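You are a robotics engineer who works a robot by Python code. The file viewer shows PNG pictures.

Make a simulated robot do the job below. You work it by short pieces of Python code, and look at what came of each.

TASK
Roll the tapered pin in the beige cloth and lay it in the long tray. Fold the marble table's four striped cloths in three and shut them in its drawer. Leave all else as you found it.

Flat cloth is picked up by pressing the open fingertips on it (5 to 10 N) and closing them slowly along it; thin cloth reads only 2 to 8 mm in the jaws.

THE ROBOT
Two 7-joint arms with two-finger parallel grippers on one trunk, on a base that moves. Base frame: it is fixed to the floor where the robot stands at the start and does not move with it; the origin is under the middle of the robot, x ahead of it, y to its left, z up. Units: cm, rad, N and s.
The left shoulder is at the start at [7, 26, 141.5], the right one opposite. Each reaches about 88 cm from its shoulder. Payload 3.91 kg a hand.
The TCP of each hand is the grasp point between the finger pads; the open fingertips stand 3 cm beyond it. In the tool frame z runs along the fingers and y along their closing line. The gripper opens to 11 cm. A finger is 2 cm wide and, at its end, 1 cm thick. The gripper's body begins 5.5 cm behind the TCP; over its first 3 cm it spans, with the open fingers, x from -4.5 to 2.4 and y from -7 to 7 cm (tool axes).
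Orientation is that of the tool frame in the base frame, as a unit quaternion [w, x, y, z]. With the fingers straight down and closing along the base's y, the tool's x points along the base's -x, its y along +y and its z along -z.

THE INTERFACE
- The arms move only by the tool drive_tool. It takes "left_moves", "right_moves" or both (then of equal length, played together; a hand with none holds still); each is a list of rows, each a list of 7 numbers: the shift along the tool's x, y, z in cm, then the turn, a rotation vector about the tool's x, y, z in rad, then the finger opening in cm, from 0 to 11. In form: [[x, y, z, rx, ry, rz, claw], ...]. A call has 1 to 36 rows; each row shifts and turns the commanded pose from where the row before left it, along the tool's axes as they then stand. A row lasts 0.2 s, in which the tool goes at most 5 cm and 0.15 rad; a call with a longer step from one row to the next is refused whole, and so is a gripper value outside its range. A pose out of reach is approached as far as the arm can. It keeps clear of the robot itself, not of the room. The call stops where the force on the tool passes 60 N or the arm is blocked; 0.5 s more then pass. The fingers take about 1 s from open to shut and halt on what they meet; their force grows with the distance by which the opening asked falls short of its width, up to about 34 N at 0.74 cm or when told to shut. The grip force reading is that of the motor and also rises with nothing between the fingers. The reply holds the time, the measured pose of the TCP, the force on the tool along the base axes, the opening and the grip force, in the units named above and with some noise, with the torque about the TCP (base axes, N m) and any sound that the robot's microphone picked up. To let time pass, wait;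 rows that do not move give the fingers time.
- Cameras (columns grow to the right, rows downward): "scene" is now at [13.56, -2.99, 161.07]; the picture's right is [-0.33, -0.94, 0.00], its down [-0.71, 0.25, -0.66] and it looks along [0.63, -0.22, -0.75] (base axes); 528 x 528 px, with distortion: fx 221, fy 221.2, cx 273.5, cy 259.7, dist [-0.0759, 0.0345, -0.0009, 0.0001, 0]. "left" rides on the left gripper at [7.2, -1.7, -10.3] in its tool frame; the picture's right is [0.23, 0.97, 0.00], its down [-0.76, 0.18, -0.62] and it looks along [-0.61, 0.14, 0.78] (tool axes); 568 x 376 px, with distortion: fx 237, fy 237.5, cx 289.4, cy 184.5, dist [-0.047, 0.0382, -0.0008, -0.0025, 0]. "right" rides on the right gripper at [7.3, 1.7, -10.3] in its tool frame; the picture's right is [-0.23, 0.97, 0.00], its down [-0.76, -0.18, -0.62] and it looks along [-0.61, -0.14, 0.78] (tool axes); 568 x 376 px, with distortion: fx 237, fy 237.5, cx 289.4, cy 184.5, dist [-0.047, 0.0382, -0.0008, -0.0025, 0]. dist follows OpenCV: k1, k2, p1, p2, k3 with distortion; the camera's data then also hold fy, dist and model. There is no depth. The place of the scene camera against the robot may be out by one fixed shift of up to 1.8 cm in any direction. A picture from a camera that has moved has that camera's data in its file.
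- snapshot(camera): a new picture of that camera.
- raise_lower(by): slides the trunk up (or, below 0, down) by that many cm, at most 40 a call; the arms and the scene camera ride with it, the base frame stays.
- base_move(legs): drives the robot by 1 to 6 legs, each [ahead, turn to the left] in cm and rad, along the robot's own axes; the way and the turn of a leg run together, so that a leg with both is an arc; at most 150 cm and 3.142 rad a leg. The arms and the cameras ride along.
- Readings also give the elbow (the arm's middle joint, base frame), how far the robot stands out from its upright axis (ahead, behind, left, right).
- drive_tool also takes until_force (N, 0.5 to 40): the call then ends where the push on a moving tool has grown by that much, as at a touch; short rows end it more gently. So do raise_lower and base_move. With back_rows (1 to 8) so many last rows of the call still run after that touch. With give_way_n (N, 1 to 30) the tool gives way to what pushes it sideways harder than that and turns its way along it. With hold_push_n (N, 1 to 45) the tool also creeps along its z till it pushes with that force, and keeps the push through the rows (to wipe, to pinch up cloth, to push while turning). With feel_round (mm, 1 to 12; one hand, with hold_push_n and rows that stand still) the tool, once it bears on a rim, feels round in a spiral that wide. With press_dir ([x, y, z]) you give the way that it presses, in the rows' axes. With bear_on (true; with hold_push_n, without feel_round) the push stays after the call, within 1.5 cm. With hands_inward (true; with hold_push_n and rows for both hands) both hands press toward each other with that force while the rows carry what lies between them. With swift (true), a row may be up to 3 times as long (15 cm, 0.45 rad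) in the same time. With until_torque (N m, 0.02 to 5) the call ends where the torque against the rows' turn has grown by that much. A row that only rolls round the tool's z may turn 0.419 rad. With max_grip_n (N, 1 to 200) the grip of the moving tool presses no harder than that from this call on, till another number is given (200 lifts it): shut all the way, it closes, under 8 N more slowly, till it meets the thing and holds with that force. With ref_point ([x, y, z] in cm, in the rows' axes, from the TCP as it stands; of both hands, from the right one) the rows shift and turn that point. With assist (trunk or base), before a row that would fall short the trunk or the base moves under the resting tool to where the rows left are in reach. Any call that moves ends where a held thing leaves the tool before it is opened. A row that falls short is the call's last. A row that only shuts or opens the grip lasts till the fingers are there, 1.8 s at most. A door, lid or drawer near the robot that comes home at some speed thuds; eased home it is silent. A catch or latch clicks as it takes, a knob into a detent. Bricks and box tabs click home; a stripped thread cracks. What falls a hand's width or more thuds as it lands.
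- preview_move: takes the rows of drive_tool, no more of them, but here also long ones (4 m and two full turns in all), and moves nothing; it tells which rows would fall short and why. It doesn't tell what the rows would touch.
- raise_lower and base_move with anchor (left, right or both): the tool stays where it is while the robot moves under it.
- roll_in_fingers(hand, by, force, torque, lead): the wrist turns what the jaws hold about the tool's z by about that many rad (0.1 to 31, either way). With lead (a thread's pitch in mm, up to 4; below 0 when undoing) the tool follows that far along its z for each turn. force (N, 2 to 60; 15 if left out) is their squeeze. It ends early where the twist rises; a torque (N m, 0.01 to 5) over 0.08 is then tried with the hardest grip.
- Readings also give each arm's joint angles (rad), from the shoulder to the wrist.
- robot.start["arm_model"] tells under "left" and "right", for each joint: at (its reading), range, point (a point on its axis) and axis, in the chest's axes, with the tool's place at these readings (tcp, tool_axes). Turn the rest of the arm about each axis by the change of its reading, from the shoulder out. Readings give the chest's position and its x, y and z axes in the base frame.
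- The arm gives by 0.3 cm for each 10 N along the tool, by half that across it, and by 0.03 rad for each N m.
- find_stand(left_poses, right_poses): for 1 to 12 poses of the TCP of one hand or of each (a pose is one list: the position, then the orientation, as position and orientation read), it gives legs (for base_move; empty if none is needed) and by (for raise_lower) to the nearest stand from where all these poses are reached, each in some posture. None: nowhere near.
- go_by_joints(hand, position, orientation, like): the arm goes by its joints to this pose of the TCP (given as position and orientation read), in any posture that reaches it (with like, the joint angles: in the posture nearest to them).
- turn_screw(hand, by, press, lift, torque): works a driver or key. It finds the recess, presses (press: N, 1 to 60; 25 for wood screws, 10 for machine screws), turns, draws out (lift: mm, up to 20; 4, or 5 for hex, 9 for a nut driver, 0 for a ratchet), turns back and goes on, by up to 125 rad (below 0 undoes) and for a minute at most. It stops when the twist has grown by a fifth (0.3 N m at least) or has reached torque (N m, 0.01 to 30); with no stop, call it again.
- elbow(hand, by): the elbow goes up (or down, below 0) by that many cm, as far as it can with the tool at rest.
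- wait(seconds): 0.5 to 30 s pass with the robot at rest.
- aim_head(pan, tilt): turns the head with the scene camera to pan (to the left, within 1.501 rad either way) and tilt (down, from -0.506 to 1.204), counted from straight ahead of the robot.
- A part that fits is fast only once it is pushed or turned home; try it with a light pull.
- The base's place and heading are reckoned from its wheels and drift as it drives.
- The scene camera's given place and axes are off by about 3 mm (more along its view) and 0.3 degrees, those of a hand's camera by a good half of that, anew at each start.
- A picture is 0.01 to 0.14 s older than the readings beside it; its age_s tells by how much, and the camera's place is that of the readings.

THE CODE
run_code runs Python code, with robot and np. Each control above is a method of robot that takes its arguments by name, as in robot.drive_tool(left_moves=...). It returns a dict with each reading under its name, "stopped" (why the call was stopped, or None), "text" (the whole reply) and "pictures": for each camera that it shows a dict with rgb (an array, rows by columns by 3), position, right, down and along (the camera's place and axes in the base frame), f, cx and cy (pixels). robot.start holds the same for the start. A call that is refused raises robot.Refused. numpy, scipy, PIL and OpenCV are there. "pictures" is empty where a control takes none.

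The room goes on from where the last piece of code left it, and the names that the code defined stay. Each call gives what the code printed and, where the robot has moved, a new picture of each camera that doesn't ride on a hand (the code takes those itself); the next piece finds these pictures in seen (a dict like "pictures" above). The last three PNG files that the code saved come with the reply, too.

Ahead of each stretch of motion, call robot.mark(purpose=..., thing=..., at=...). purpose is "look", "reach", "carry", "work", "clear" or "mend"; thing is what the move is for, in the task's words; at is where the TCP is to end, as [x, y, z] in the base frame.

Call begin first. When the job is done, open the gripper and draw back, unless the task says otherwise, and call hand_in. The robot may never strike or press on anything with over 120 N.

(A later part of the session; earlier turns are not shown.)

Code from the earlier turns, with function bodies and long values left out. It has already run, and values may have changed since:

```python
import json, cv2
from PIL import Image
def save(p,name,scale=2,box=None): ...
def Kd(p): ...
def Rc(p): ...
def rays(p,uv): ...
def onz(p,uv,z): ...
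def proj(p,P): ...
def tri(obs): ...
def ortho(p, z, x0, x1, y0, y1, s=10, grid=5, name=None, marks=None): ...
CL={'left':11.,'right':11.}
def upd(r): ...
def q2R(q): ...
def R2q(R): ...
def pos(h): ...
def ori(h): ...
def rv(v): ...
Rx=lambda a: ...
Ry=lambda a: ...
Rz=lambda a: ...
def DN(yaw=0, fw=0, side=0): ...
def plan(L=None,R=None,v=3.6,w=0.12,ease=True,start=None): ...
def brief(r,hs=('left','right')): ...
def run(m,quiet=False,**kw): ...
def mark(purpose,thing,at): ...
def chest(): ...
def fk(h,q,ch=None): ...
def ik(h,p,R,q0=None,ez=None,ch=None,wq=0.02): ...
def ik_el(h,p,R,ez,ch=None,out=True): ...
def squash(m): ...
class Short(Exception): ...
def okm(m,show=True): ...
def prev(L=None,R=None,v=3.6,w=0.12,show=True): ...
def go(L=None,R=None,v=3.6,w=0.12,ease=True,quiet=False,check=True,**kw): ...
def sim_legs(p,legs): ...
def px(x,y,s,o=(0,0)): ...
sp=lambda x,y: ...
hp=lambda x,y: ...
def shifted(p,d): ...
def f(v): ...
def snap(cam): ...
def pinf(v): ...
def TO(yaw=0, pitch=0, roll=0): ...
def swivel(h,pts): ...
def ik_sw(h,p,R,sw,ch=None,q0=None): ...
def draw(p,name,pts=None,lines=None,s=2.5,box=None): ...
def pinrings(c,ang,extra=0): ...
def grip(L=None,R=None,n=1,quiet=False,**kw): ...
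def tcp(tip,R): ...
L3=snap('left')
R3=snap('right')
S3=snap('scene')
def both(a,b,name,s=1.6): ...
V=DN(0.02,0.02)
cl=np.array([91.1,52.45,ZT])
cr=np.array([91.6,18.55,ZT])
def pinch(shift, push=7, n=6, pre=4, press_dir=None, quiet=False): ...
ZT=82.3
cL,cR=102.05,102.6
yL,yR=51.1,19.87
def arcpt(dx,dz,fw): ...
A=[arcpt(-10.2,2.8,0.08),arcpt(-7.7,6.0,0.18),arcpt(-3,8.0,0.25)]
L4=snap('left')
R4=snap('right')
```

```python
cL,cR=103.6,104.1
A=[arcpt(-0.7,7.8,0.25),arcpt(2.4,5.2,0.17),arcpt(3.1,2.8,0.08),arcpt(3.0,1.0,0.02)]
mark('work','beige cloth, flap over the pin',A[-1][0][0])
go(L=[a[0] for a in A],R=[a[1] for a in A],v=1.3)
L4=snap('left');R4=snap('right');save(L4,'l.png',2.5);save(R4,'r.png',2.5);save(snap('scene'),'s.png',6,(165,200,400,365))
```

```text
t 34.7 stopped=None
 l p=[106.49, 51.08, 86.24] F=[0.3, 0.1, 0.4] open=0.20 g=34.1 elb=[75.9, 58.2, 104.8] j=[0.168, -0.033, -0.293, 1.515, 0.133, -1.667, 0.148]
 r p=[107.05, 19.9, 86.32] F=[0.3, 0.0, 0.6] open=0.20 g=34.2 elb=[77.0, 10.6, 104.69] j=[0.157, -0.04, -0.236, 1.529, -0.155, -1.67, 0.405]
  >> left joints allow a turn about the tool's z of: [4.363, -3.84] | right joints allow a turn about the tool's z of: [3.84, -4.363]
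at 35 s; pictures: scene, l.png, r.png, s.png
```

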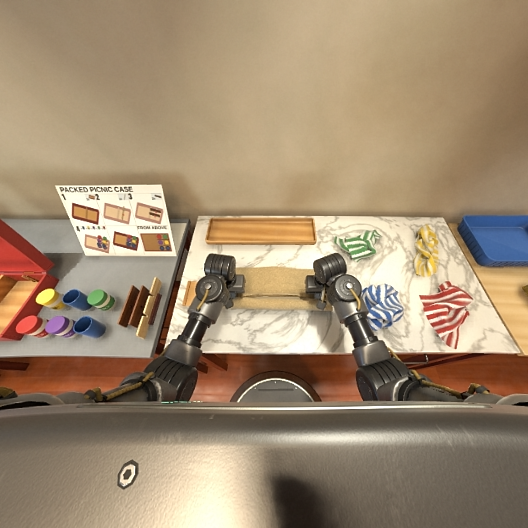

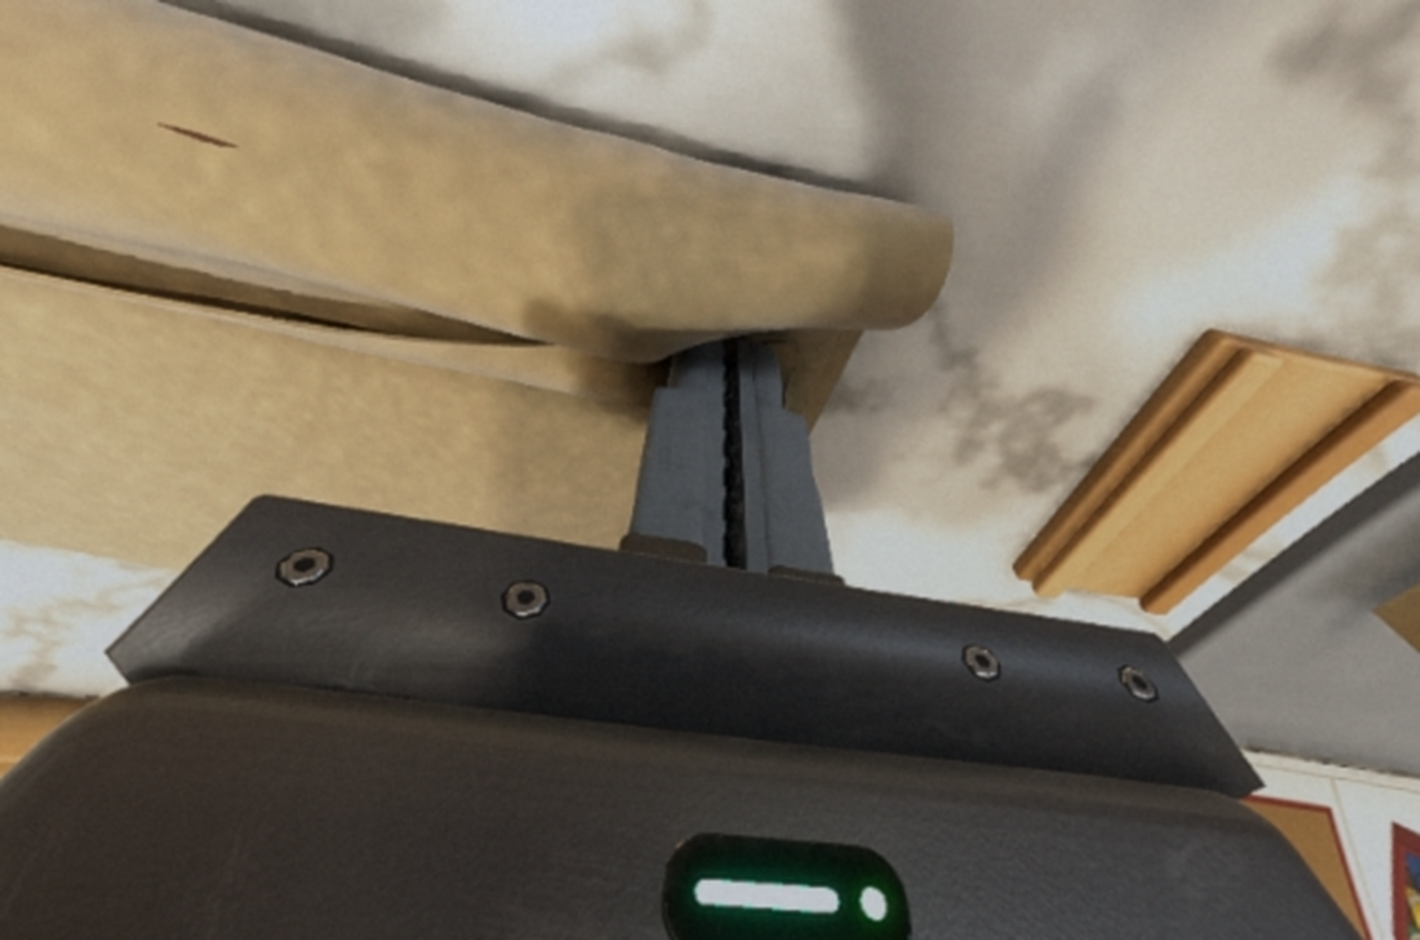

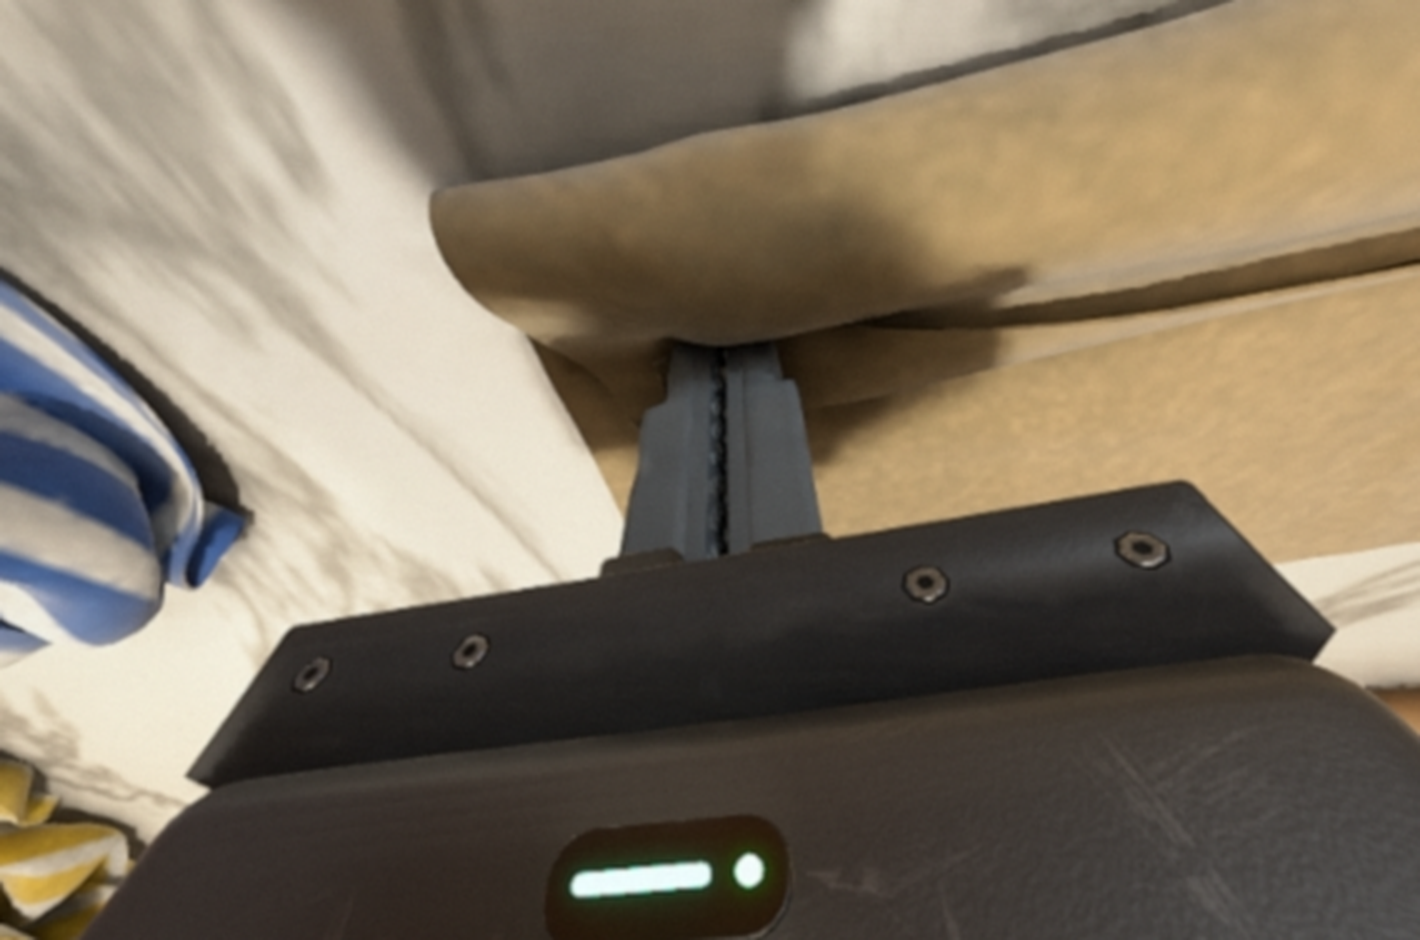

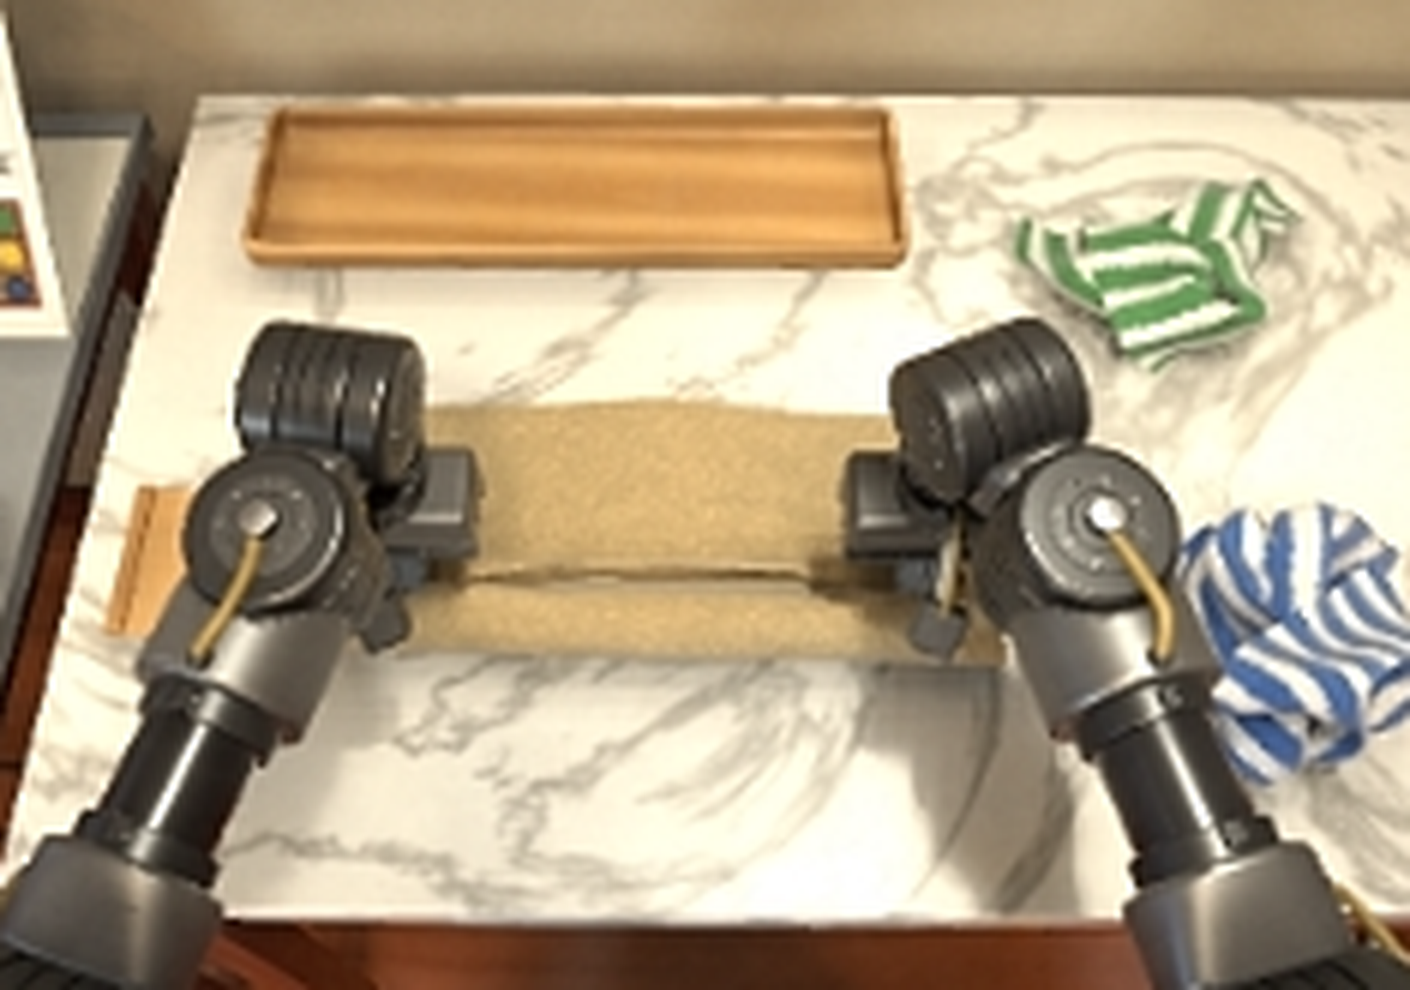

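```python
def HX(h,fw=0,inw=0,yaw=0.015):
    # closing along x, camera on the outer side; fw: fingertips lean forward; inw: fingertips lean inward
    sg=1 if h=='left' else -1
    return Rz(yaw)@Ry(-fw)@TO(-sg*np.pi/2,inw)
pL,pR=pos('left'),pos('right')
yc=34.8
for inw in (0.1,0.2,0.3):
  ok=[]
  for bk in (-0.1,-0.2,-0.3):
    seqs={}
    for h,sg in (('left',1),('right',-1)):
        c0=np.array([103.8,yc+9*sg,84.4]);p=pos(h)
        a=HX(h,0.45,inw);b=HX(h,bk,inw)
        seqs[h]=[(p+[1.5,0,3],DN(0.02,0.1),2.5),(c0+[0,2*sg,4]-a[:,2]*2.5,a,7),(c0-a[:,2]*2.5,a,7),(c0+[1,0,3]-b[:,2]*2.5,b,4),(c0+[3,0,0]-b[:,2]*2.5,b,4)]
    ok.append(prev(L=seqs['left'],R=seqs['right'],show=(inw==0.1)))
  print(inw,ok)
```

```text
PREVIEW 23 left hand would fall short: row 23 (row 23: the arm would meet the robot's body; short by 1.0 cm and 0.0 rad; another posture of the arm reaches the last pose; with assist the robot looks for a place from which the rows are in reach)
right hand would fall short: row 23 (row 23: the arm would meet the robot's body; short by 0.9 cm and 0.0 rad; another posture of the arm reaches the last pose; with assist the robot looks for a place from which the rows are in reach)
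PREVIEW 24 left hand would fall short: row 24 (row 24: the arm would meet the robot's body; short by 1.0 cm and 0.0 rad; another posture of the arm reaches the last pose; with assist the robot looks for a place from which the rows are in reach)
PREVIEW 25 left hand would fall short: row 25 (row 25: the arm would meet the robot's body; short by 2.0 cm and 0.0 rad; another posture of the arm reaches the last pose; with assist the robot looks for a place from which the rows are in reach)
right hand would fall short: row 25 (row 25: the arm would meet the robot's body; short by 0.6 cm and 0.0 rad; another posture of the arm reaches the last pose; with assist the robot looks for a place from which the rows are in reach)
0.1 [False, False, False]
0.2 [False, True, True]
0.3 [True, True, True]
at 35 s; pictures: scene
```

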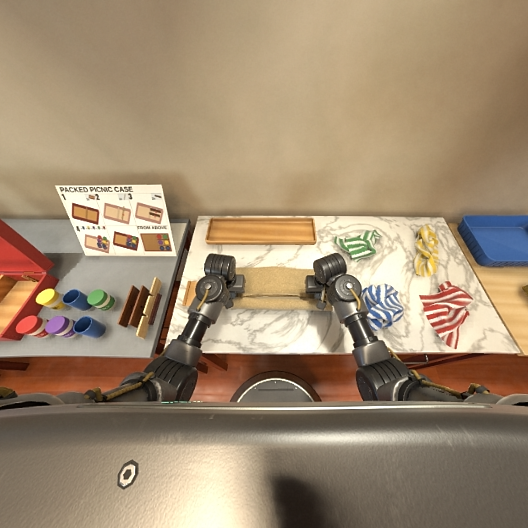

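```python
inw=0.25
mark('clear','beige cloth',pL+[1.5,0,3])
grip(L=2.0,R=2.0,quiet=True)
seqs={}
for h,sg in (('left',1),('right',-1)):
    c0=np.array([103.8-0.12*sg,yc+9*sg,84.4]);p=pos(h);a=HX(h,0.2,inw)
    seqs[h]=[(p+[1.2,0.3*sg,2.2],DN(0.02,0.08),2.2),(p+[1.0,0,5.5],DN(0.02-0.3*sg,0.18),3),(c0+[0,1.0*sg,5.0]-a[:,2]*2.5,a,7)]
mark('reach','pin in the beige cloth',seqs['left'][-1][0])
go(L=seqs['left'],R=seqs['right'],v=2)
def look(box=(165,200,400,365),s=6,hs=2.5):
    global LP,RP,SP
    LP=snap('left');RP=snap('right');SP=snap('scene');save(LP,'l.png',hs);save(RP,'r.png',hs);save(SP,'s.png',s,box)
look()
```

```text
t 43.8 stopped=None
 l p=[103.22, 45.35, 91.74] F=[0.4, 0.2, 0.0] open=7.10 g=0.2 elb=[70.2, 53.3, 104.4] j=[0.012, -0.157, -0.325, 1.822, 0.642, -1.634, -1.937]
 r p=[103.46, 24.22, 91.75] F=[0.2, 0.1, 0.0] open=7.10 g=0.0 elb=[70.7, 14.7, 104.3] j=[-0.007, -0.15, -0.307, 1.848, 0.613, -1.632, -1.895]
  >> left joints allow a turn about the tool's z of: [0.175, -5.411] | right joints allow a turn about the tool's z of: [5.411, 0.0]
at 44 s; pictures: scene, l.png, r.png, s.png
```

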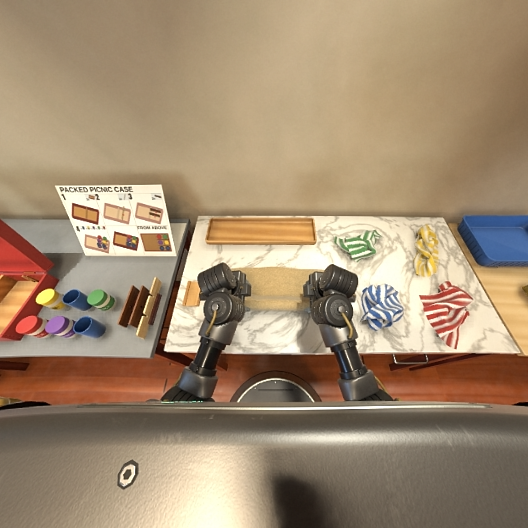

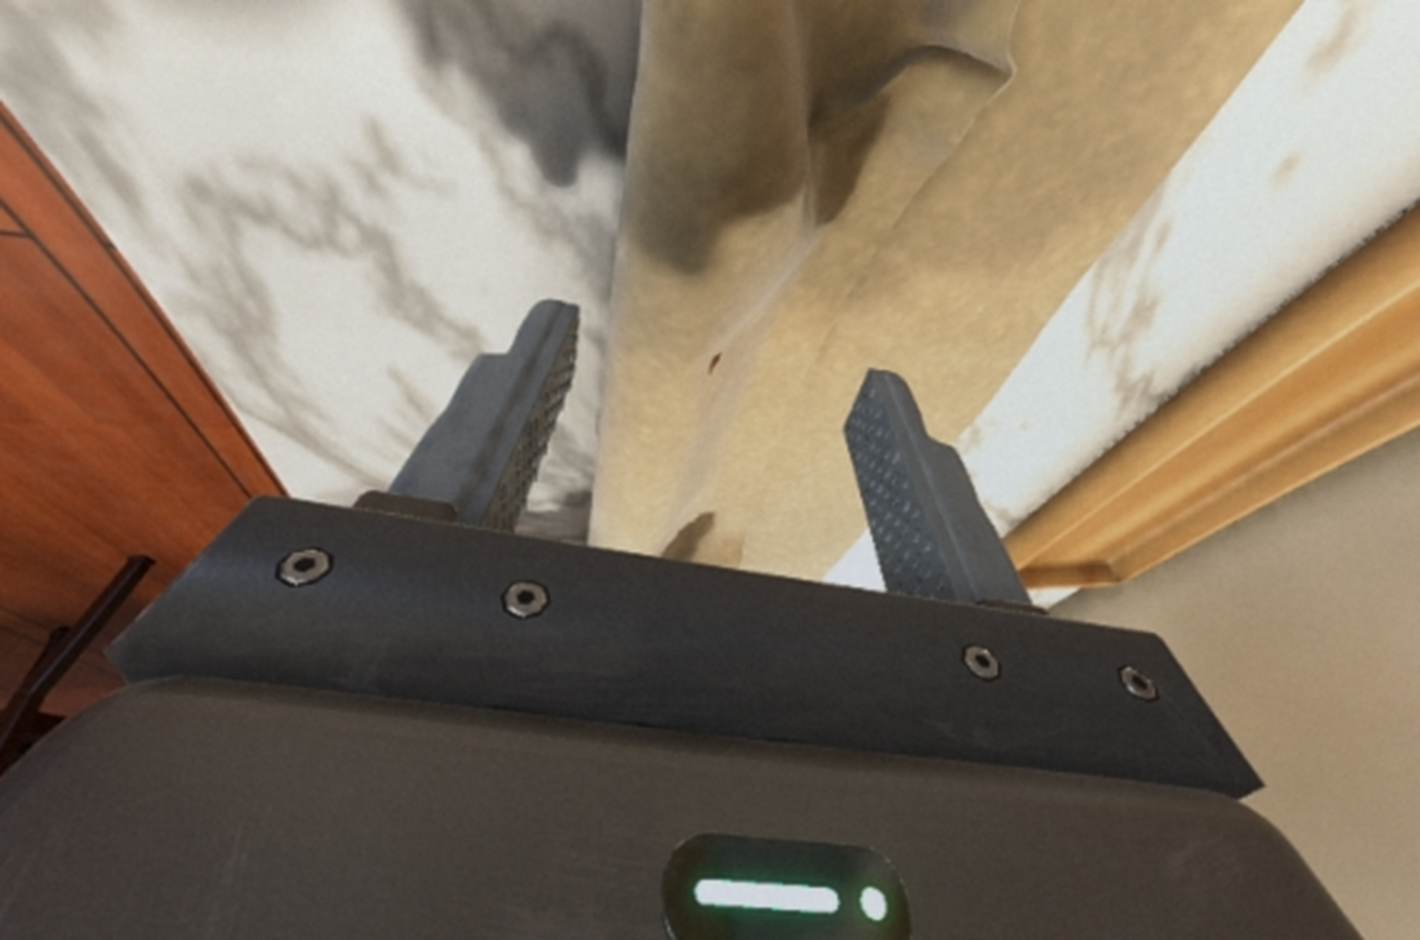

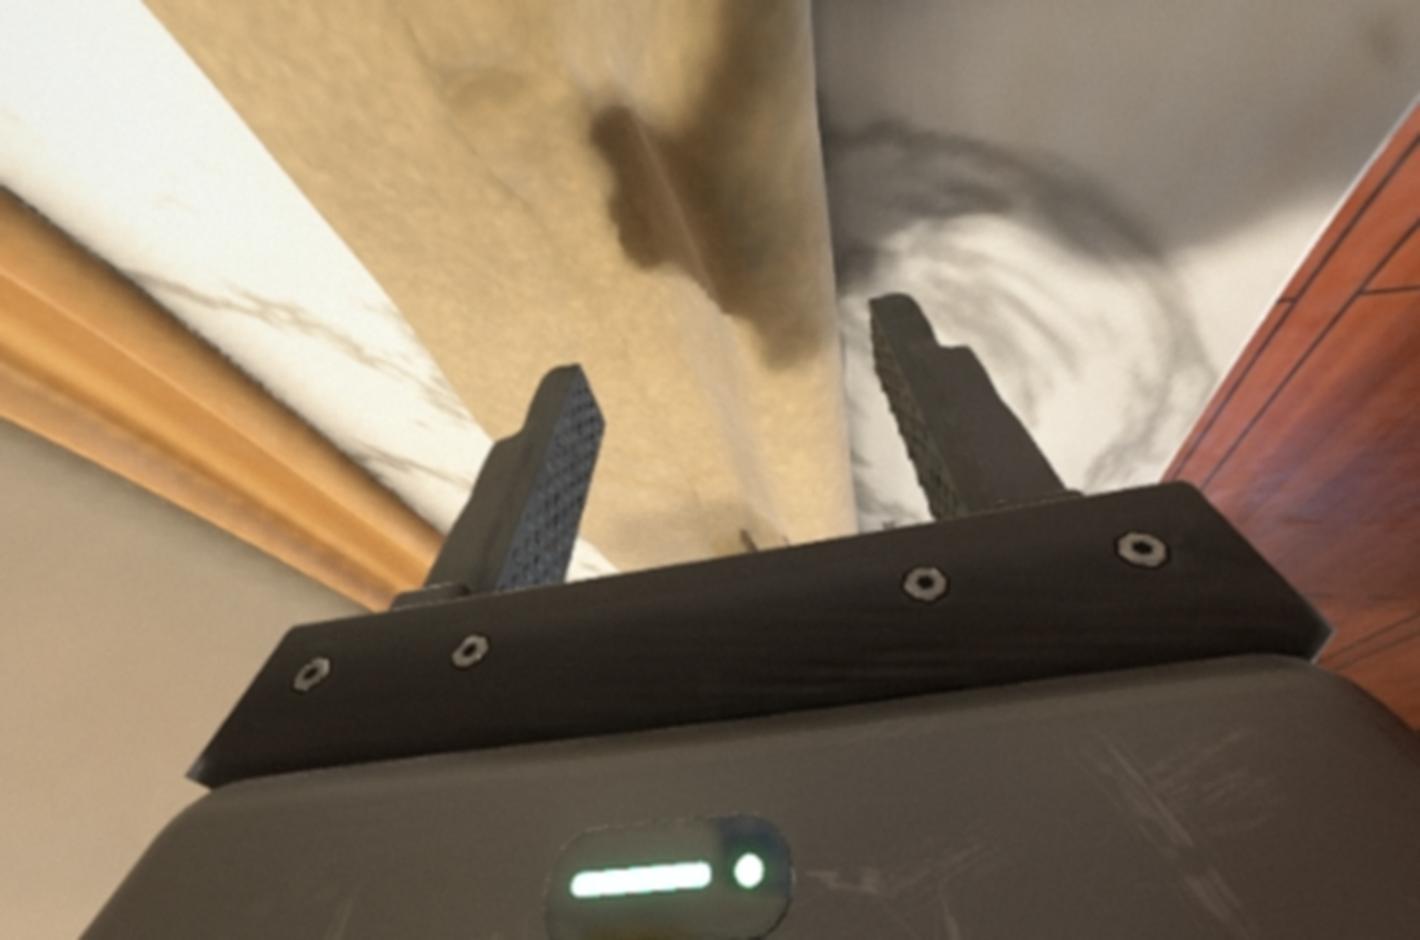

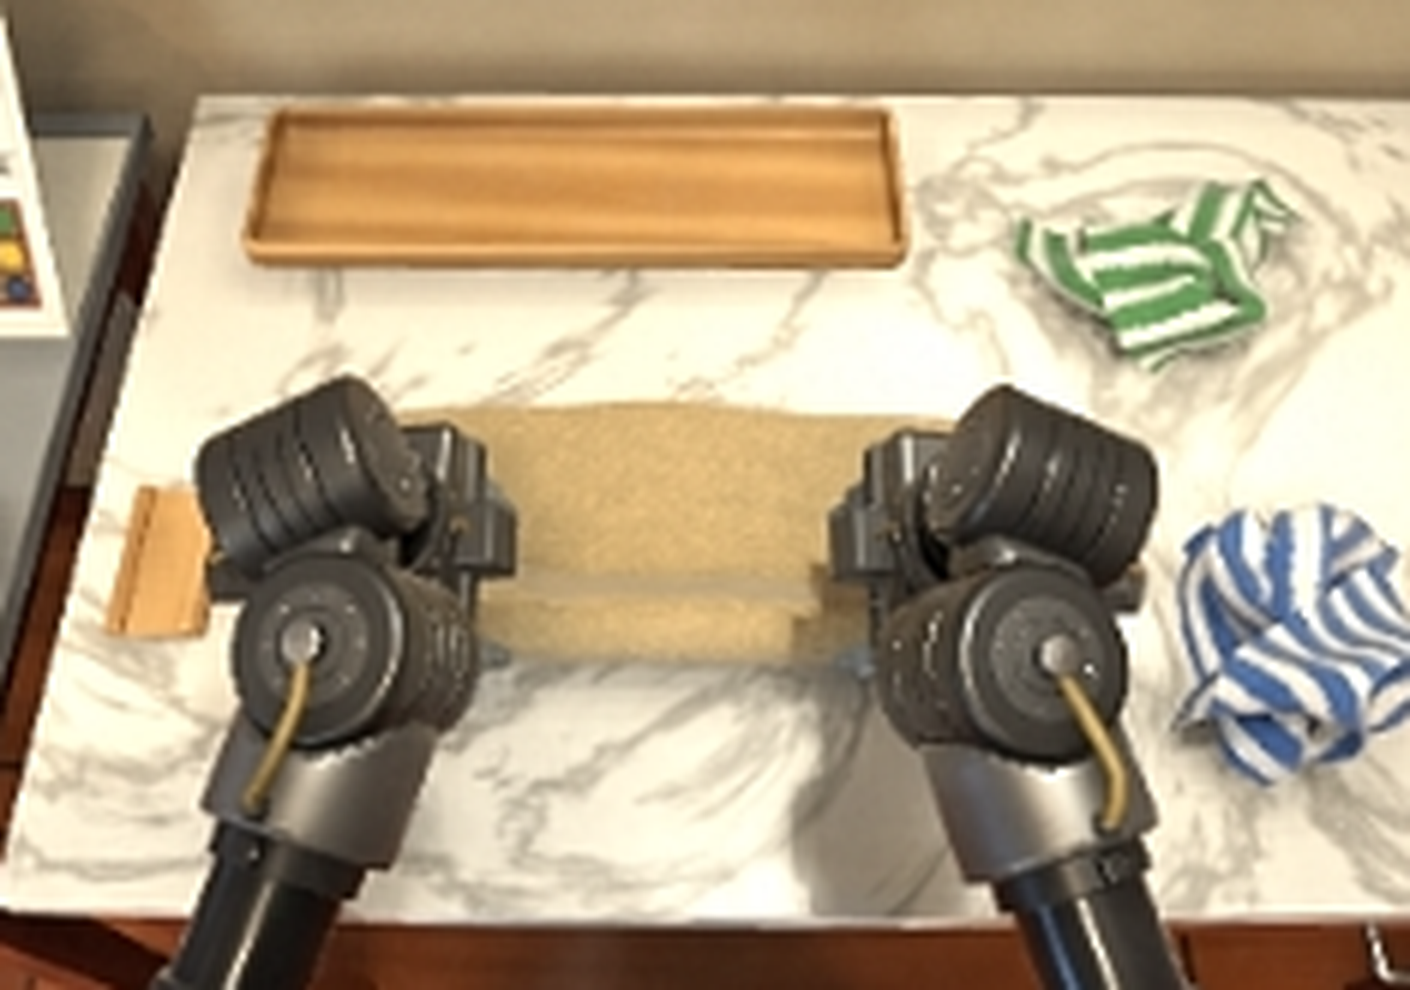

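```python
def tang(p,uvs,zc,r,side):
    # x of an axis along y, at height zc, whose circle of radius r touches these rays; side=-1: rays pass behind it
    out=[]
    for v in rays(p,uvs):
        o=np.array(p['position']);t=(zc-o[2])/v[2];P=o+v*t
        out.append([P[0]-side*r*np.hypot(v[0],v[2])/abs(v[2]),P[1]])
    return np.array(out)
print('tail',onz(LP,[hp(1010,75),hp(950,155),hp(890,230),hp(830,330),hp(745,530)],82.5)[:,:2].T, onz(RP,[hp(410,25),hp(460,130),hp(535,208),hp(695,495)],82.5)[:,:2].T)
print('far edge',onz(LP,[hp(1300,3),hp(1100,260),hp(830,578)],82.4)[:,:2].T,onz(RP,[hp(145,3),hp(370,275),hp(610,565)],82.4)[:,:2].T)
print('back',tang(LP,[hp(642,3),hp(625,170),hp(606,360),hp(588,530)],84.4,2.05,-1).T,tang(RP,[hp(810,3),hp(830,220),hp(845,400),hp(857,520)],84.4,2.05,-1).T)
print('spot',tri([(LP,hp(714,363)),(L4,hp(197,135))]))
def enh(p,name,s=2.5,box=None,clip=4):
    a=p['rgb'] if box is None else p['rgb'][box[1]:box[3],box[0]:box[2]]
    a=cv2.resize(a,None,fx=s,fy=s,interpolation=cv2.INTER_CUBIC)
    l=cv2.cvtColor(a,cv2.COLOR_RGB2LAB);l[...,0]=cv2.createCLAHE(clip,(4,4)).apply(l[...,0])
    Image.fromarray(cv2.cvtColor(l,cv2.COLOR_LAB2RGB)).save(name)
def snapn(cam,n=4):
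    ps=[snap(cam) for i in range(n)];p=dict(ps[-1]);p['rgb']=np.mean([q['rgb'] for q in ps],0).round().astype('u1');return p
a=snapn('left');b=snapn('right')
enh(a,'l.png',4.5,(200,0,480,240));enh(b,'r.png',4.5,(100,0,380,240))
```

```text
tail [[111.88 111.37 110.65 110.25 111.15]
 [ 50.33  47.96  45.21  40.62  24.5 ]] [[112.12 112.33 111.18 110.12]
 [ 18.47  21.12  23.82  41.45]]
far edge [[119.14 119.95 120.11]
 [ 53.15  45.29  16.79]] [[119.38 119.5  119.1 ]
 [ 17.12  25.71  51.23]]
back [[103.42 103.45 103.52 103.59]
 [ 50.48  46.82  39.95  28.  ]] [[103.61 103.53 103.47 103.26]
 [ 19.1   24.19  31.71  40.64]]
spot (array([105.15,  38.97,  82.8 ]), [array([-6.4, -3. ]), array([-1.1, 13.7])])
at 44 s; pictures: l.png, r.png
```

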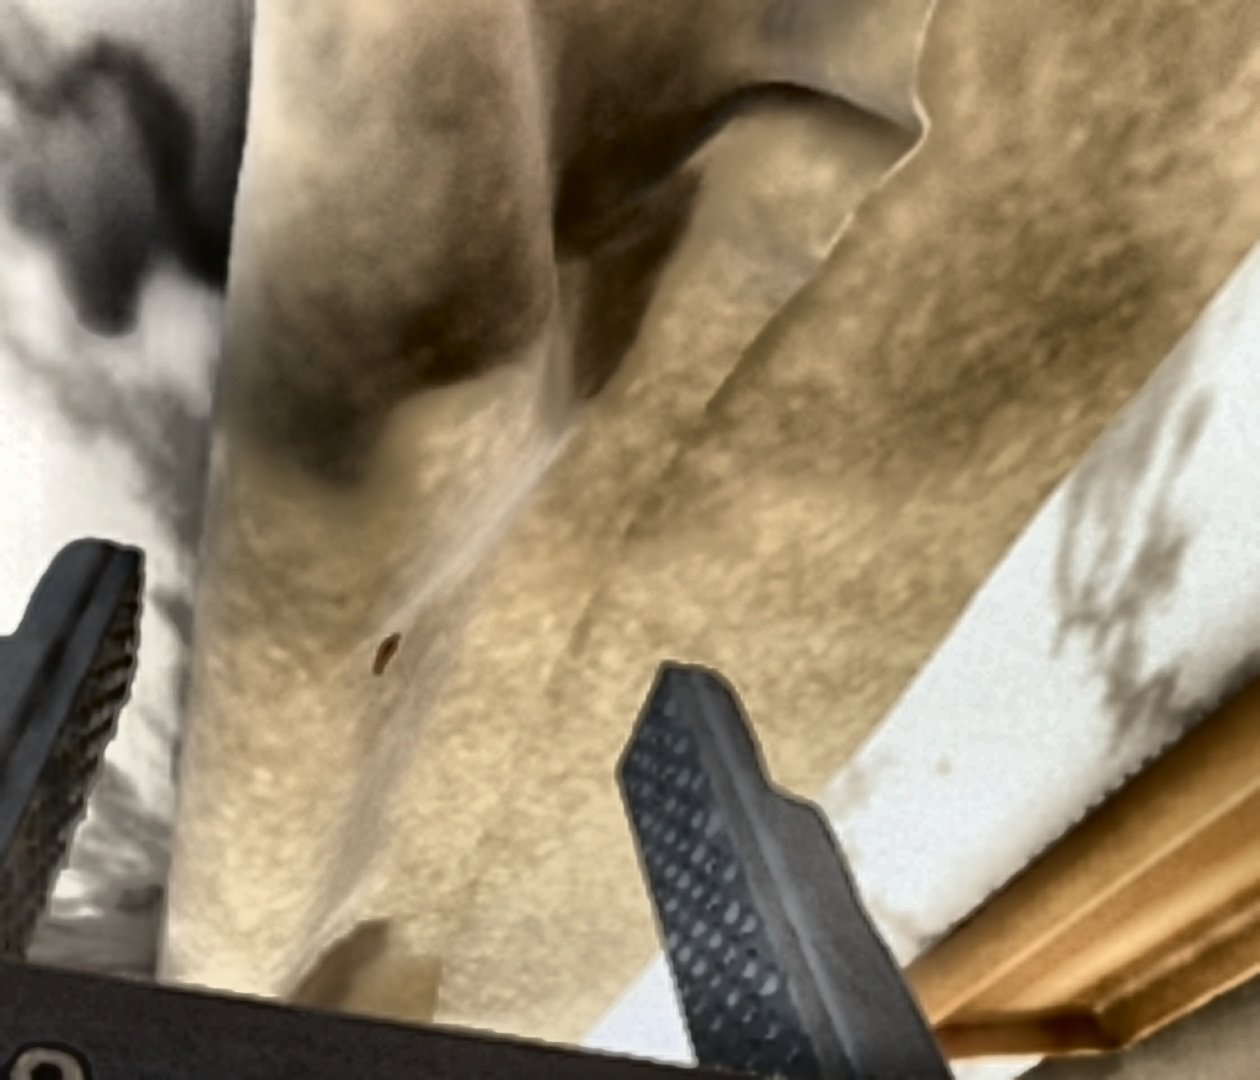

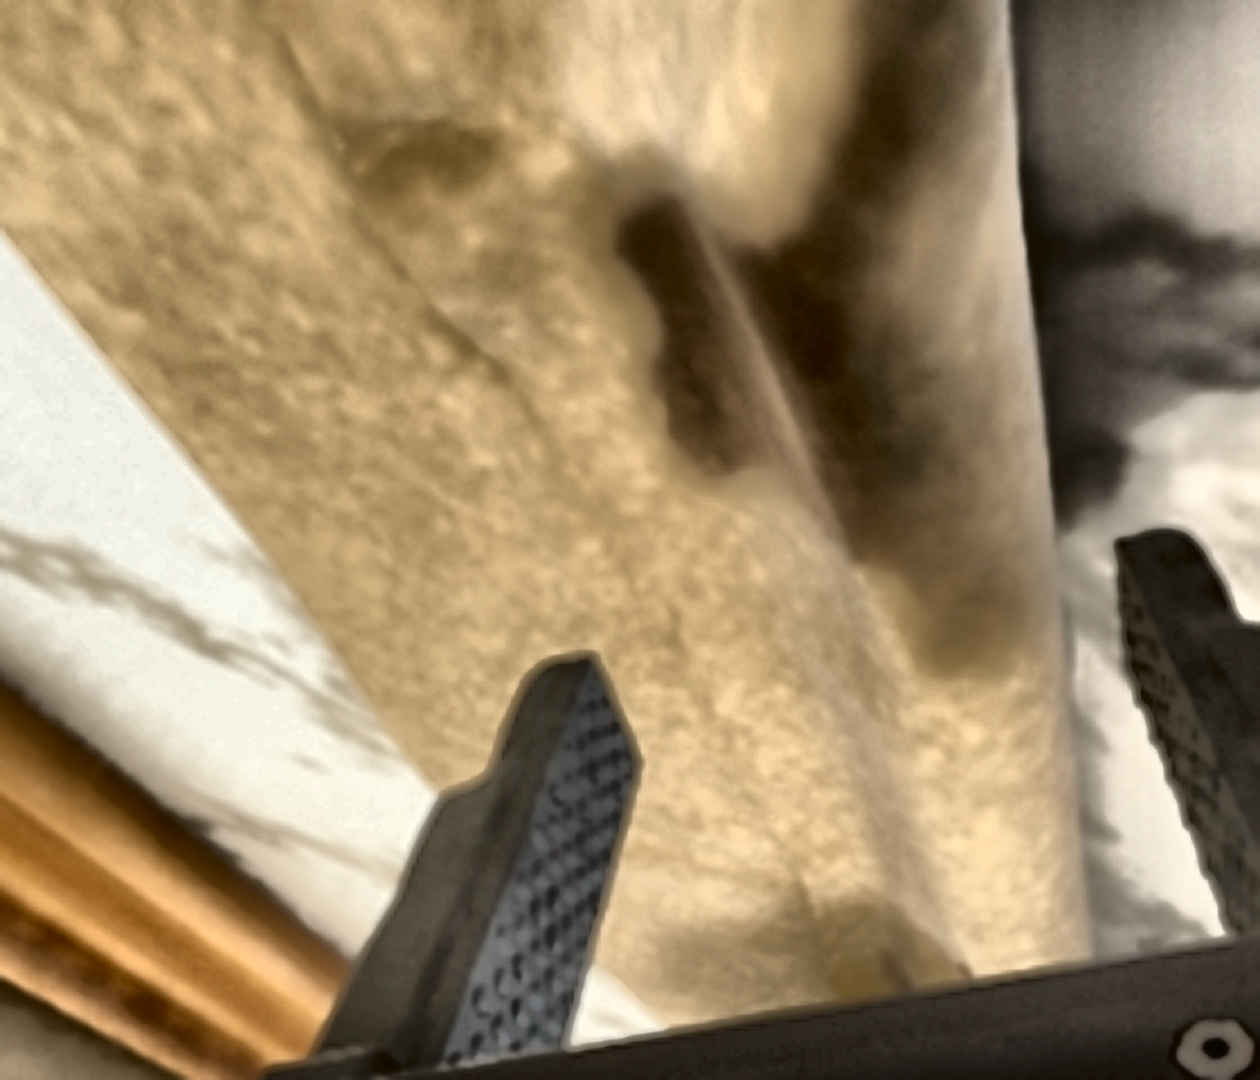

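```python
print('front',tang(LP,[hp(797,20),hp(807,130),hp(810,200),hp(760,305),hp(700,420),hp(665,520)],84.3,1.7,1).T,tang(RP,[hp(640,130),hp(690,230),hp(722,305),hp(765,500)],84.3,1.7,1).T)
draw(a,'l.png',lines=pinrings(np.array([103.7,34.8,84.35]),0.015+np.pi/2,0.1))
draw(b,'r.png',lines=pinrings(np.array([103.7,34.8,84.35]),0.015+np.pi/2,0.1))
GAP=1.2
def prof(u,r2):
    a_=GAP/2+0.75;rho=0.25;au=abs(u);sg=np.sign(u)
    if au<GAP/2:
        return np.sqrt(r2**2-(GAP/2-au)**2),sg*r2*(np.arcsin(GAP/2/r2)-np.arcsin((GAP/2-au)/r2))
    s0=r2*np.arcsin(GAP/2/r2)
    if au<a_: return r2,sg*(s0+au-GAP/2)
    ph=np.arcsin((au-a_)/(r2+rho))
    return (r2+rho)*np.cos(ph)-rho,sg*(s0+0.75+ph*(r2+rho))
def stroke(c0,u0,u1,r1,r2,zc,n=10):
    out=[];s0=prof(u0,r2)[1]
    for u in np.linspace(u0,u1,n+1):
        h_,s=prof(u,r2);c=c0-(s-s0)/r2*r1
        out.append((c-u,zc+h_,c))
    return np.array(out)
st=stroke(103.7,-2,2,2.02,1.77,84.35);print(st.T)
INW=0.3
def rp(h,x,z,dy=8.5,fw=0,c=GAP,yaw=0.015):
    sg=1 if h=='left' else -1;R=HX(h,fw,INW,yaw)
    return (np.array([x-np.sin(yaw)*dy*sg,yc+dy*sg,z])-R@[1,0,3],R,c)
def two(pts,**k): return dict(L=[rp('left',*p,**k) for p in pts],R=[rp('right',*p,**k) for p in pts])
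print(prev(**two([(st[0,0],st[0,1]+2),(st[0,0],st[0,1])]+[tuple(x[:2]) for x in st[1:]]+[(110,86),(115,86),(120,86),(123,86)]),v=2))
```

```text
front [[103.01 104.04 104.78 104.43 103.68 103.53]
 [ 50.83  48.59  46.75  42.89  36.84  28.82]] [[104.29 103.75 103.4  103.79]
 [ 21.14  24.11  26.95  39.01]]
[[105.7  104.83 103.97 103.12 102.26 101.39 100.52  99.66  98.81  97.95  97.08]
 [ 86.01  86.1   86.12  86.12  86.11  86.02  86.11  86.12  86.12  86.1   86.01]
 [103.7  103.23 102.77 102.32 101.86 101.39 100.92 100.46 100.01  99.55  99.08]]
PREVIEW 22 left hand would fall short: row 3, 13, 14, 15, 16, 17, 18, 19, 20, 21, 22 (row 3: the arm would meet the robot's body; short by 1.1 cm and 0.07 rad; another posture of the arm reaches the last pose; with assist the robot looks for a place from which the rows are in reach)
right hand would fall short: row 4, 13, 14, 15, 16, 17, 18, 19, 20, 21, 22 (row 4: the arm would meet the robot's body; short by 0.7 cm and 0.0 rad; another posture of the arm reaches the last pose; with assist the robot looks for a place from which the rows are in reach)
False
at 44 s; pictures: scene, l.png, r.png
```

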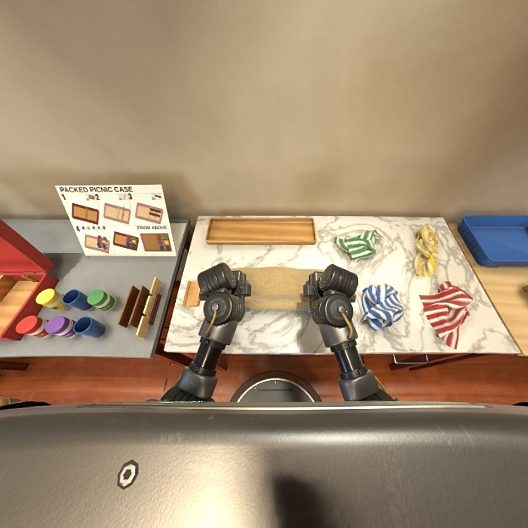

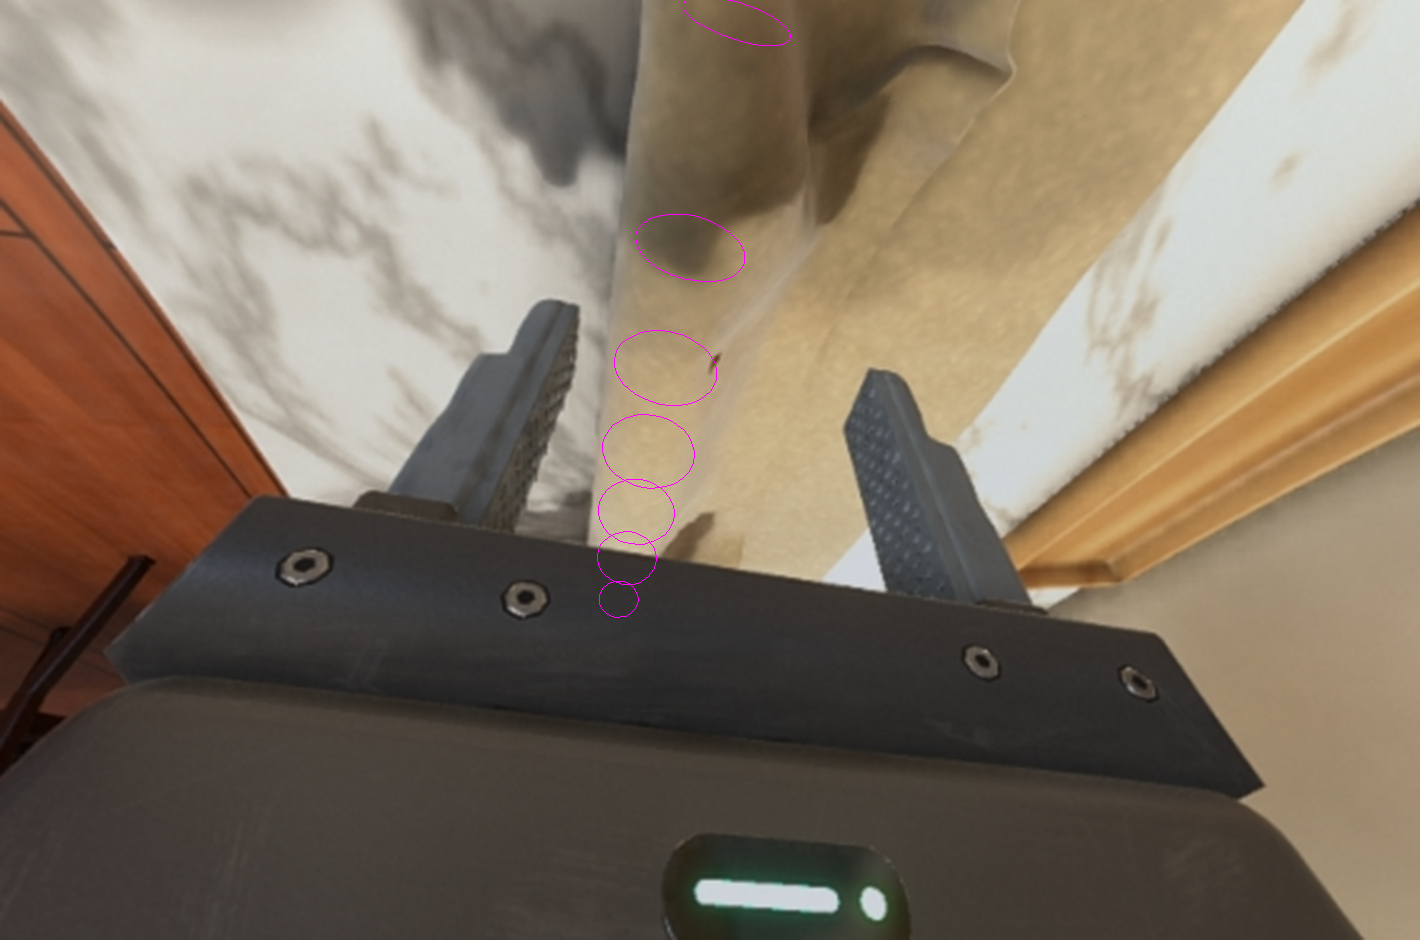

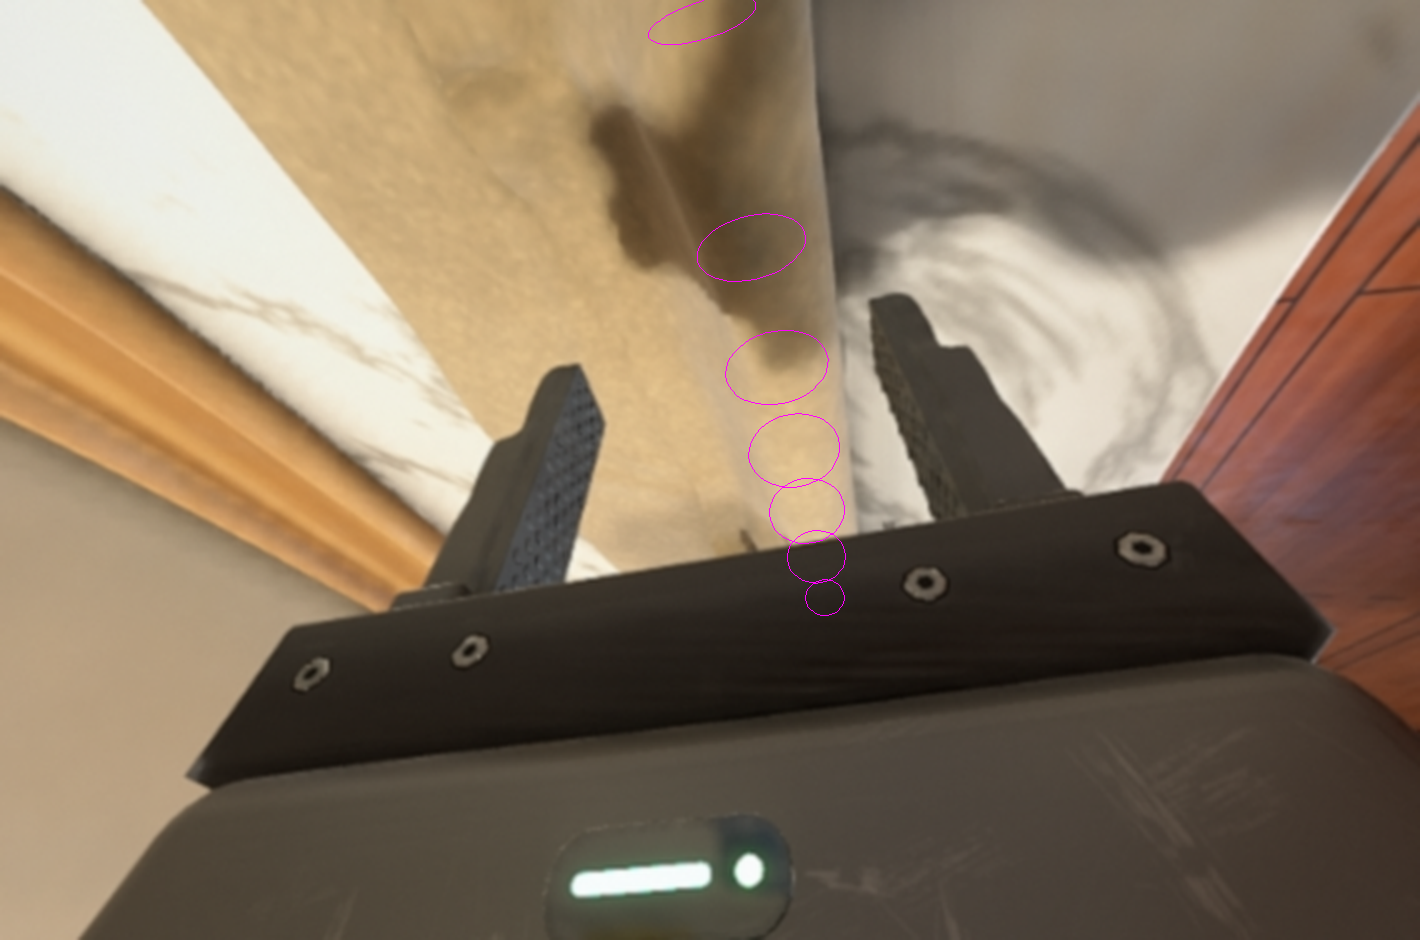

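```python
st=stroke(103.75,-2,2,2.02,1.77,84.35)
for INW in (-0.1,0,0.1,0.2,0.4,0.5):
  for fw in (0,0.1):
    for dy in (8.5,10):
        m=plan(**two([(st[0,0],st[0,1]+1.5),(st[0,0],st[0,1]),(97,86),(105,86),(110,86),(115,86),(120,86),(123,86)],dy=dy,fw=fw),v=2)
        t=robot.preview_move(**squash(m))['text']
        print(INW,fw,dy,len(m['left_moves']),[x.split('(')[0][:70] for x in t.split('\n')])
```

```text
-0.1 0 8.5 23 ['every row is in reach']
-0.1 0 10 23 ['every row is in reach']
-0.1 0.1 8.5 23 ['every row is in reach']
-0.1 0.1 10 23 ['every row is in reach']
0 0 8.5 23 ['every row is in reach']
0 0 10 23 ['every row is in reach']
0 0.1 8.5 22 ['every row is in reach']
0 0.1 10 22 ['every row is in reach']
0.1 0 8.5 22 ['left hand would fall short: row 14, 15, 16, 17, 18, 19, 20, 21, 22 ', 'right hand would fall short: row 15, 16, 17, 18, 19, 20, 21, 22 ']
0.1 0 10 22 ['left hand would fall short: row 15, 16, 17, 18, 19, 20, 21, 22 ', 'right hand would fall short: row 16, 17, 18, 19, 20, 21, 22 ']
0.1 0.1 8.5 22 ['left hand would fall short: row 15, 16, 17, 18, 19, 20, 21, 22 ']
0.1 0.1 10 22 ['every row is in reach']
0.2 0 8.5 22 ['left hand would fall short: row 13, 14, 15, 16, 17, 18, 19, 20, 21, 22', 'right hand would fall short: row 13, 14, 15, 16, 17, 18, 19, 20, 21, 2']
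0.2 0 10 22 ['left hand would fall short: row 13, 14, 15, 16, 17, 18, 19, 20, 21, 22', 'right hand would fall short: row 13, 15, 16, 17, 18, 19, 20, 21, 22 ']
0.2 0.1 8.5 22 ['left hand would fall short: row 3, 4, 13, 14, 15, 16, 17, 18, 19, 20, ', 'right hand would fall short: row 4, 13, 14, 15, 16, 17, 18, 19, 20, 21']
0.2 0.1 10 22 ['left hand would fall short: row 13, 14, 15, 16, 17, 18, 19, 20, 21, 22', 'right hand would fall short: row 13, 14, 15, 16, 17, 18, 19, 20, 21, 2']
0.4 0 8.5 22 ['left hand would fall short: row 2, 3, 13, 14, 15, 16, 17, 18, 19, 20, ', 'right hand would fall short: row 3, 4, 13, 14, 15, 16, 17, 18, 19, 20,']
0.4 0 10 22 ['left hand would fall short: row 3, 4, 13, 14, 15, 16, 17, 18, 19, 20, ', 'right hand would fall short: row 4, 13, 14, 15, 16, 17, 18, 19, 20, 21']
0.4 0.1 8.5 22 ['left hand would fall short: row 2, 3, 13, 14, 15, 16, 17, 18, 19, 20, ', 'right hand would fall short: row 2, 3, 13, 14, 15, 16, 17, 18, 19, 20,']
0.4 0.1 10 22 ['left hand would fall short: row 2, 3, 13, 14, 15, 16, 17, 18, 19, 20, ', 'right hand would fall short: row 2, 3, 13, 14, 15, 16, 17, 18, 19, 20,']
0.5 0 8.5 23 ['left hand would fall short: row 2, 3, 4, 15, 16, 17, 18, 19, 20, 21, 2', 'right hand would fall short: row 3, 4, 14, 15, 16, 17, 18, 19, 20, 21,']
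0.5 0 10 23 ['left hand would fall short: row 3, 4, 14, 15, 16, 17, 18, 19, 20, 21, ', 'right hand would fall short: row 4, 14, 15, 16, 17, 18, 19, 20, 21, 22']
0.5 0.1 8.5 22 ['left hand would fall short: row 2, 3, 4, 13, 14, 15, 16, 17, 18, 19, 2', 'right hand would fall short: row 2, 3, 4, 13, 15, 16, 17, 18, 19, 20, ']
0.5 0.1 10 22 ['left hand would fall short: row 2, 3, 4, 13, 14, 15, 16, 17, 18, 19, 2', 'right hand would fall short: row 2, 3, 4, 14, 15, 16, 17, 18, 19, 20, ']
at 44 s; pictures: scene
```

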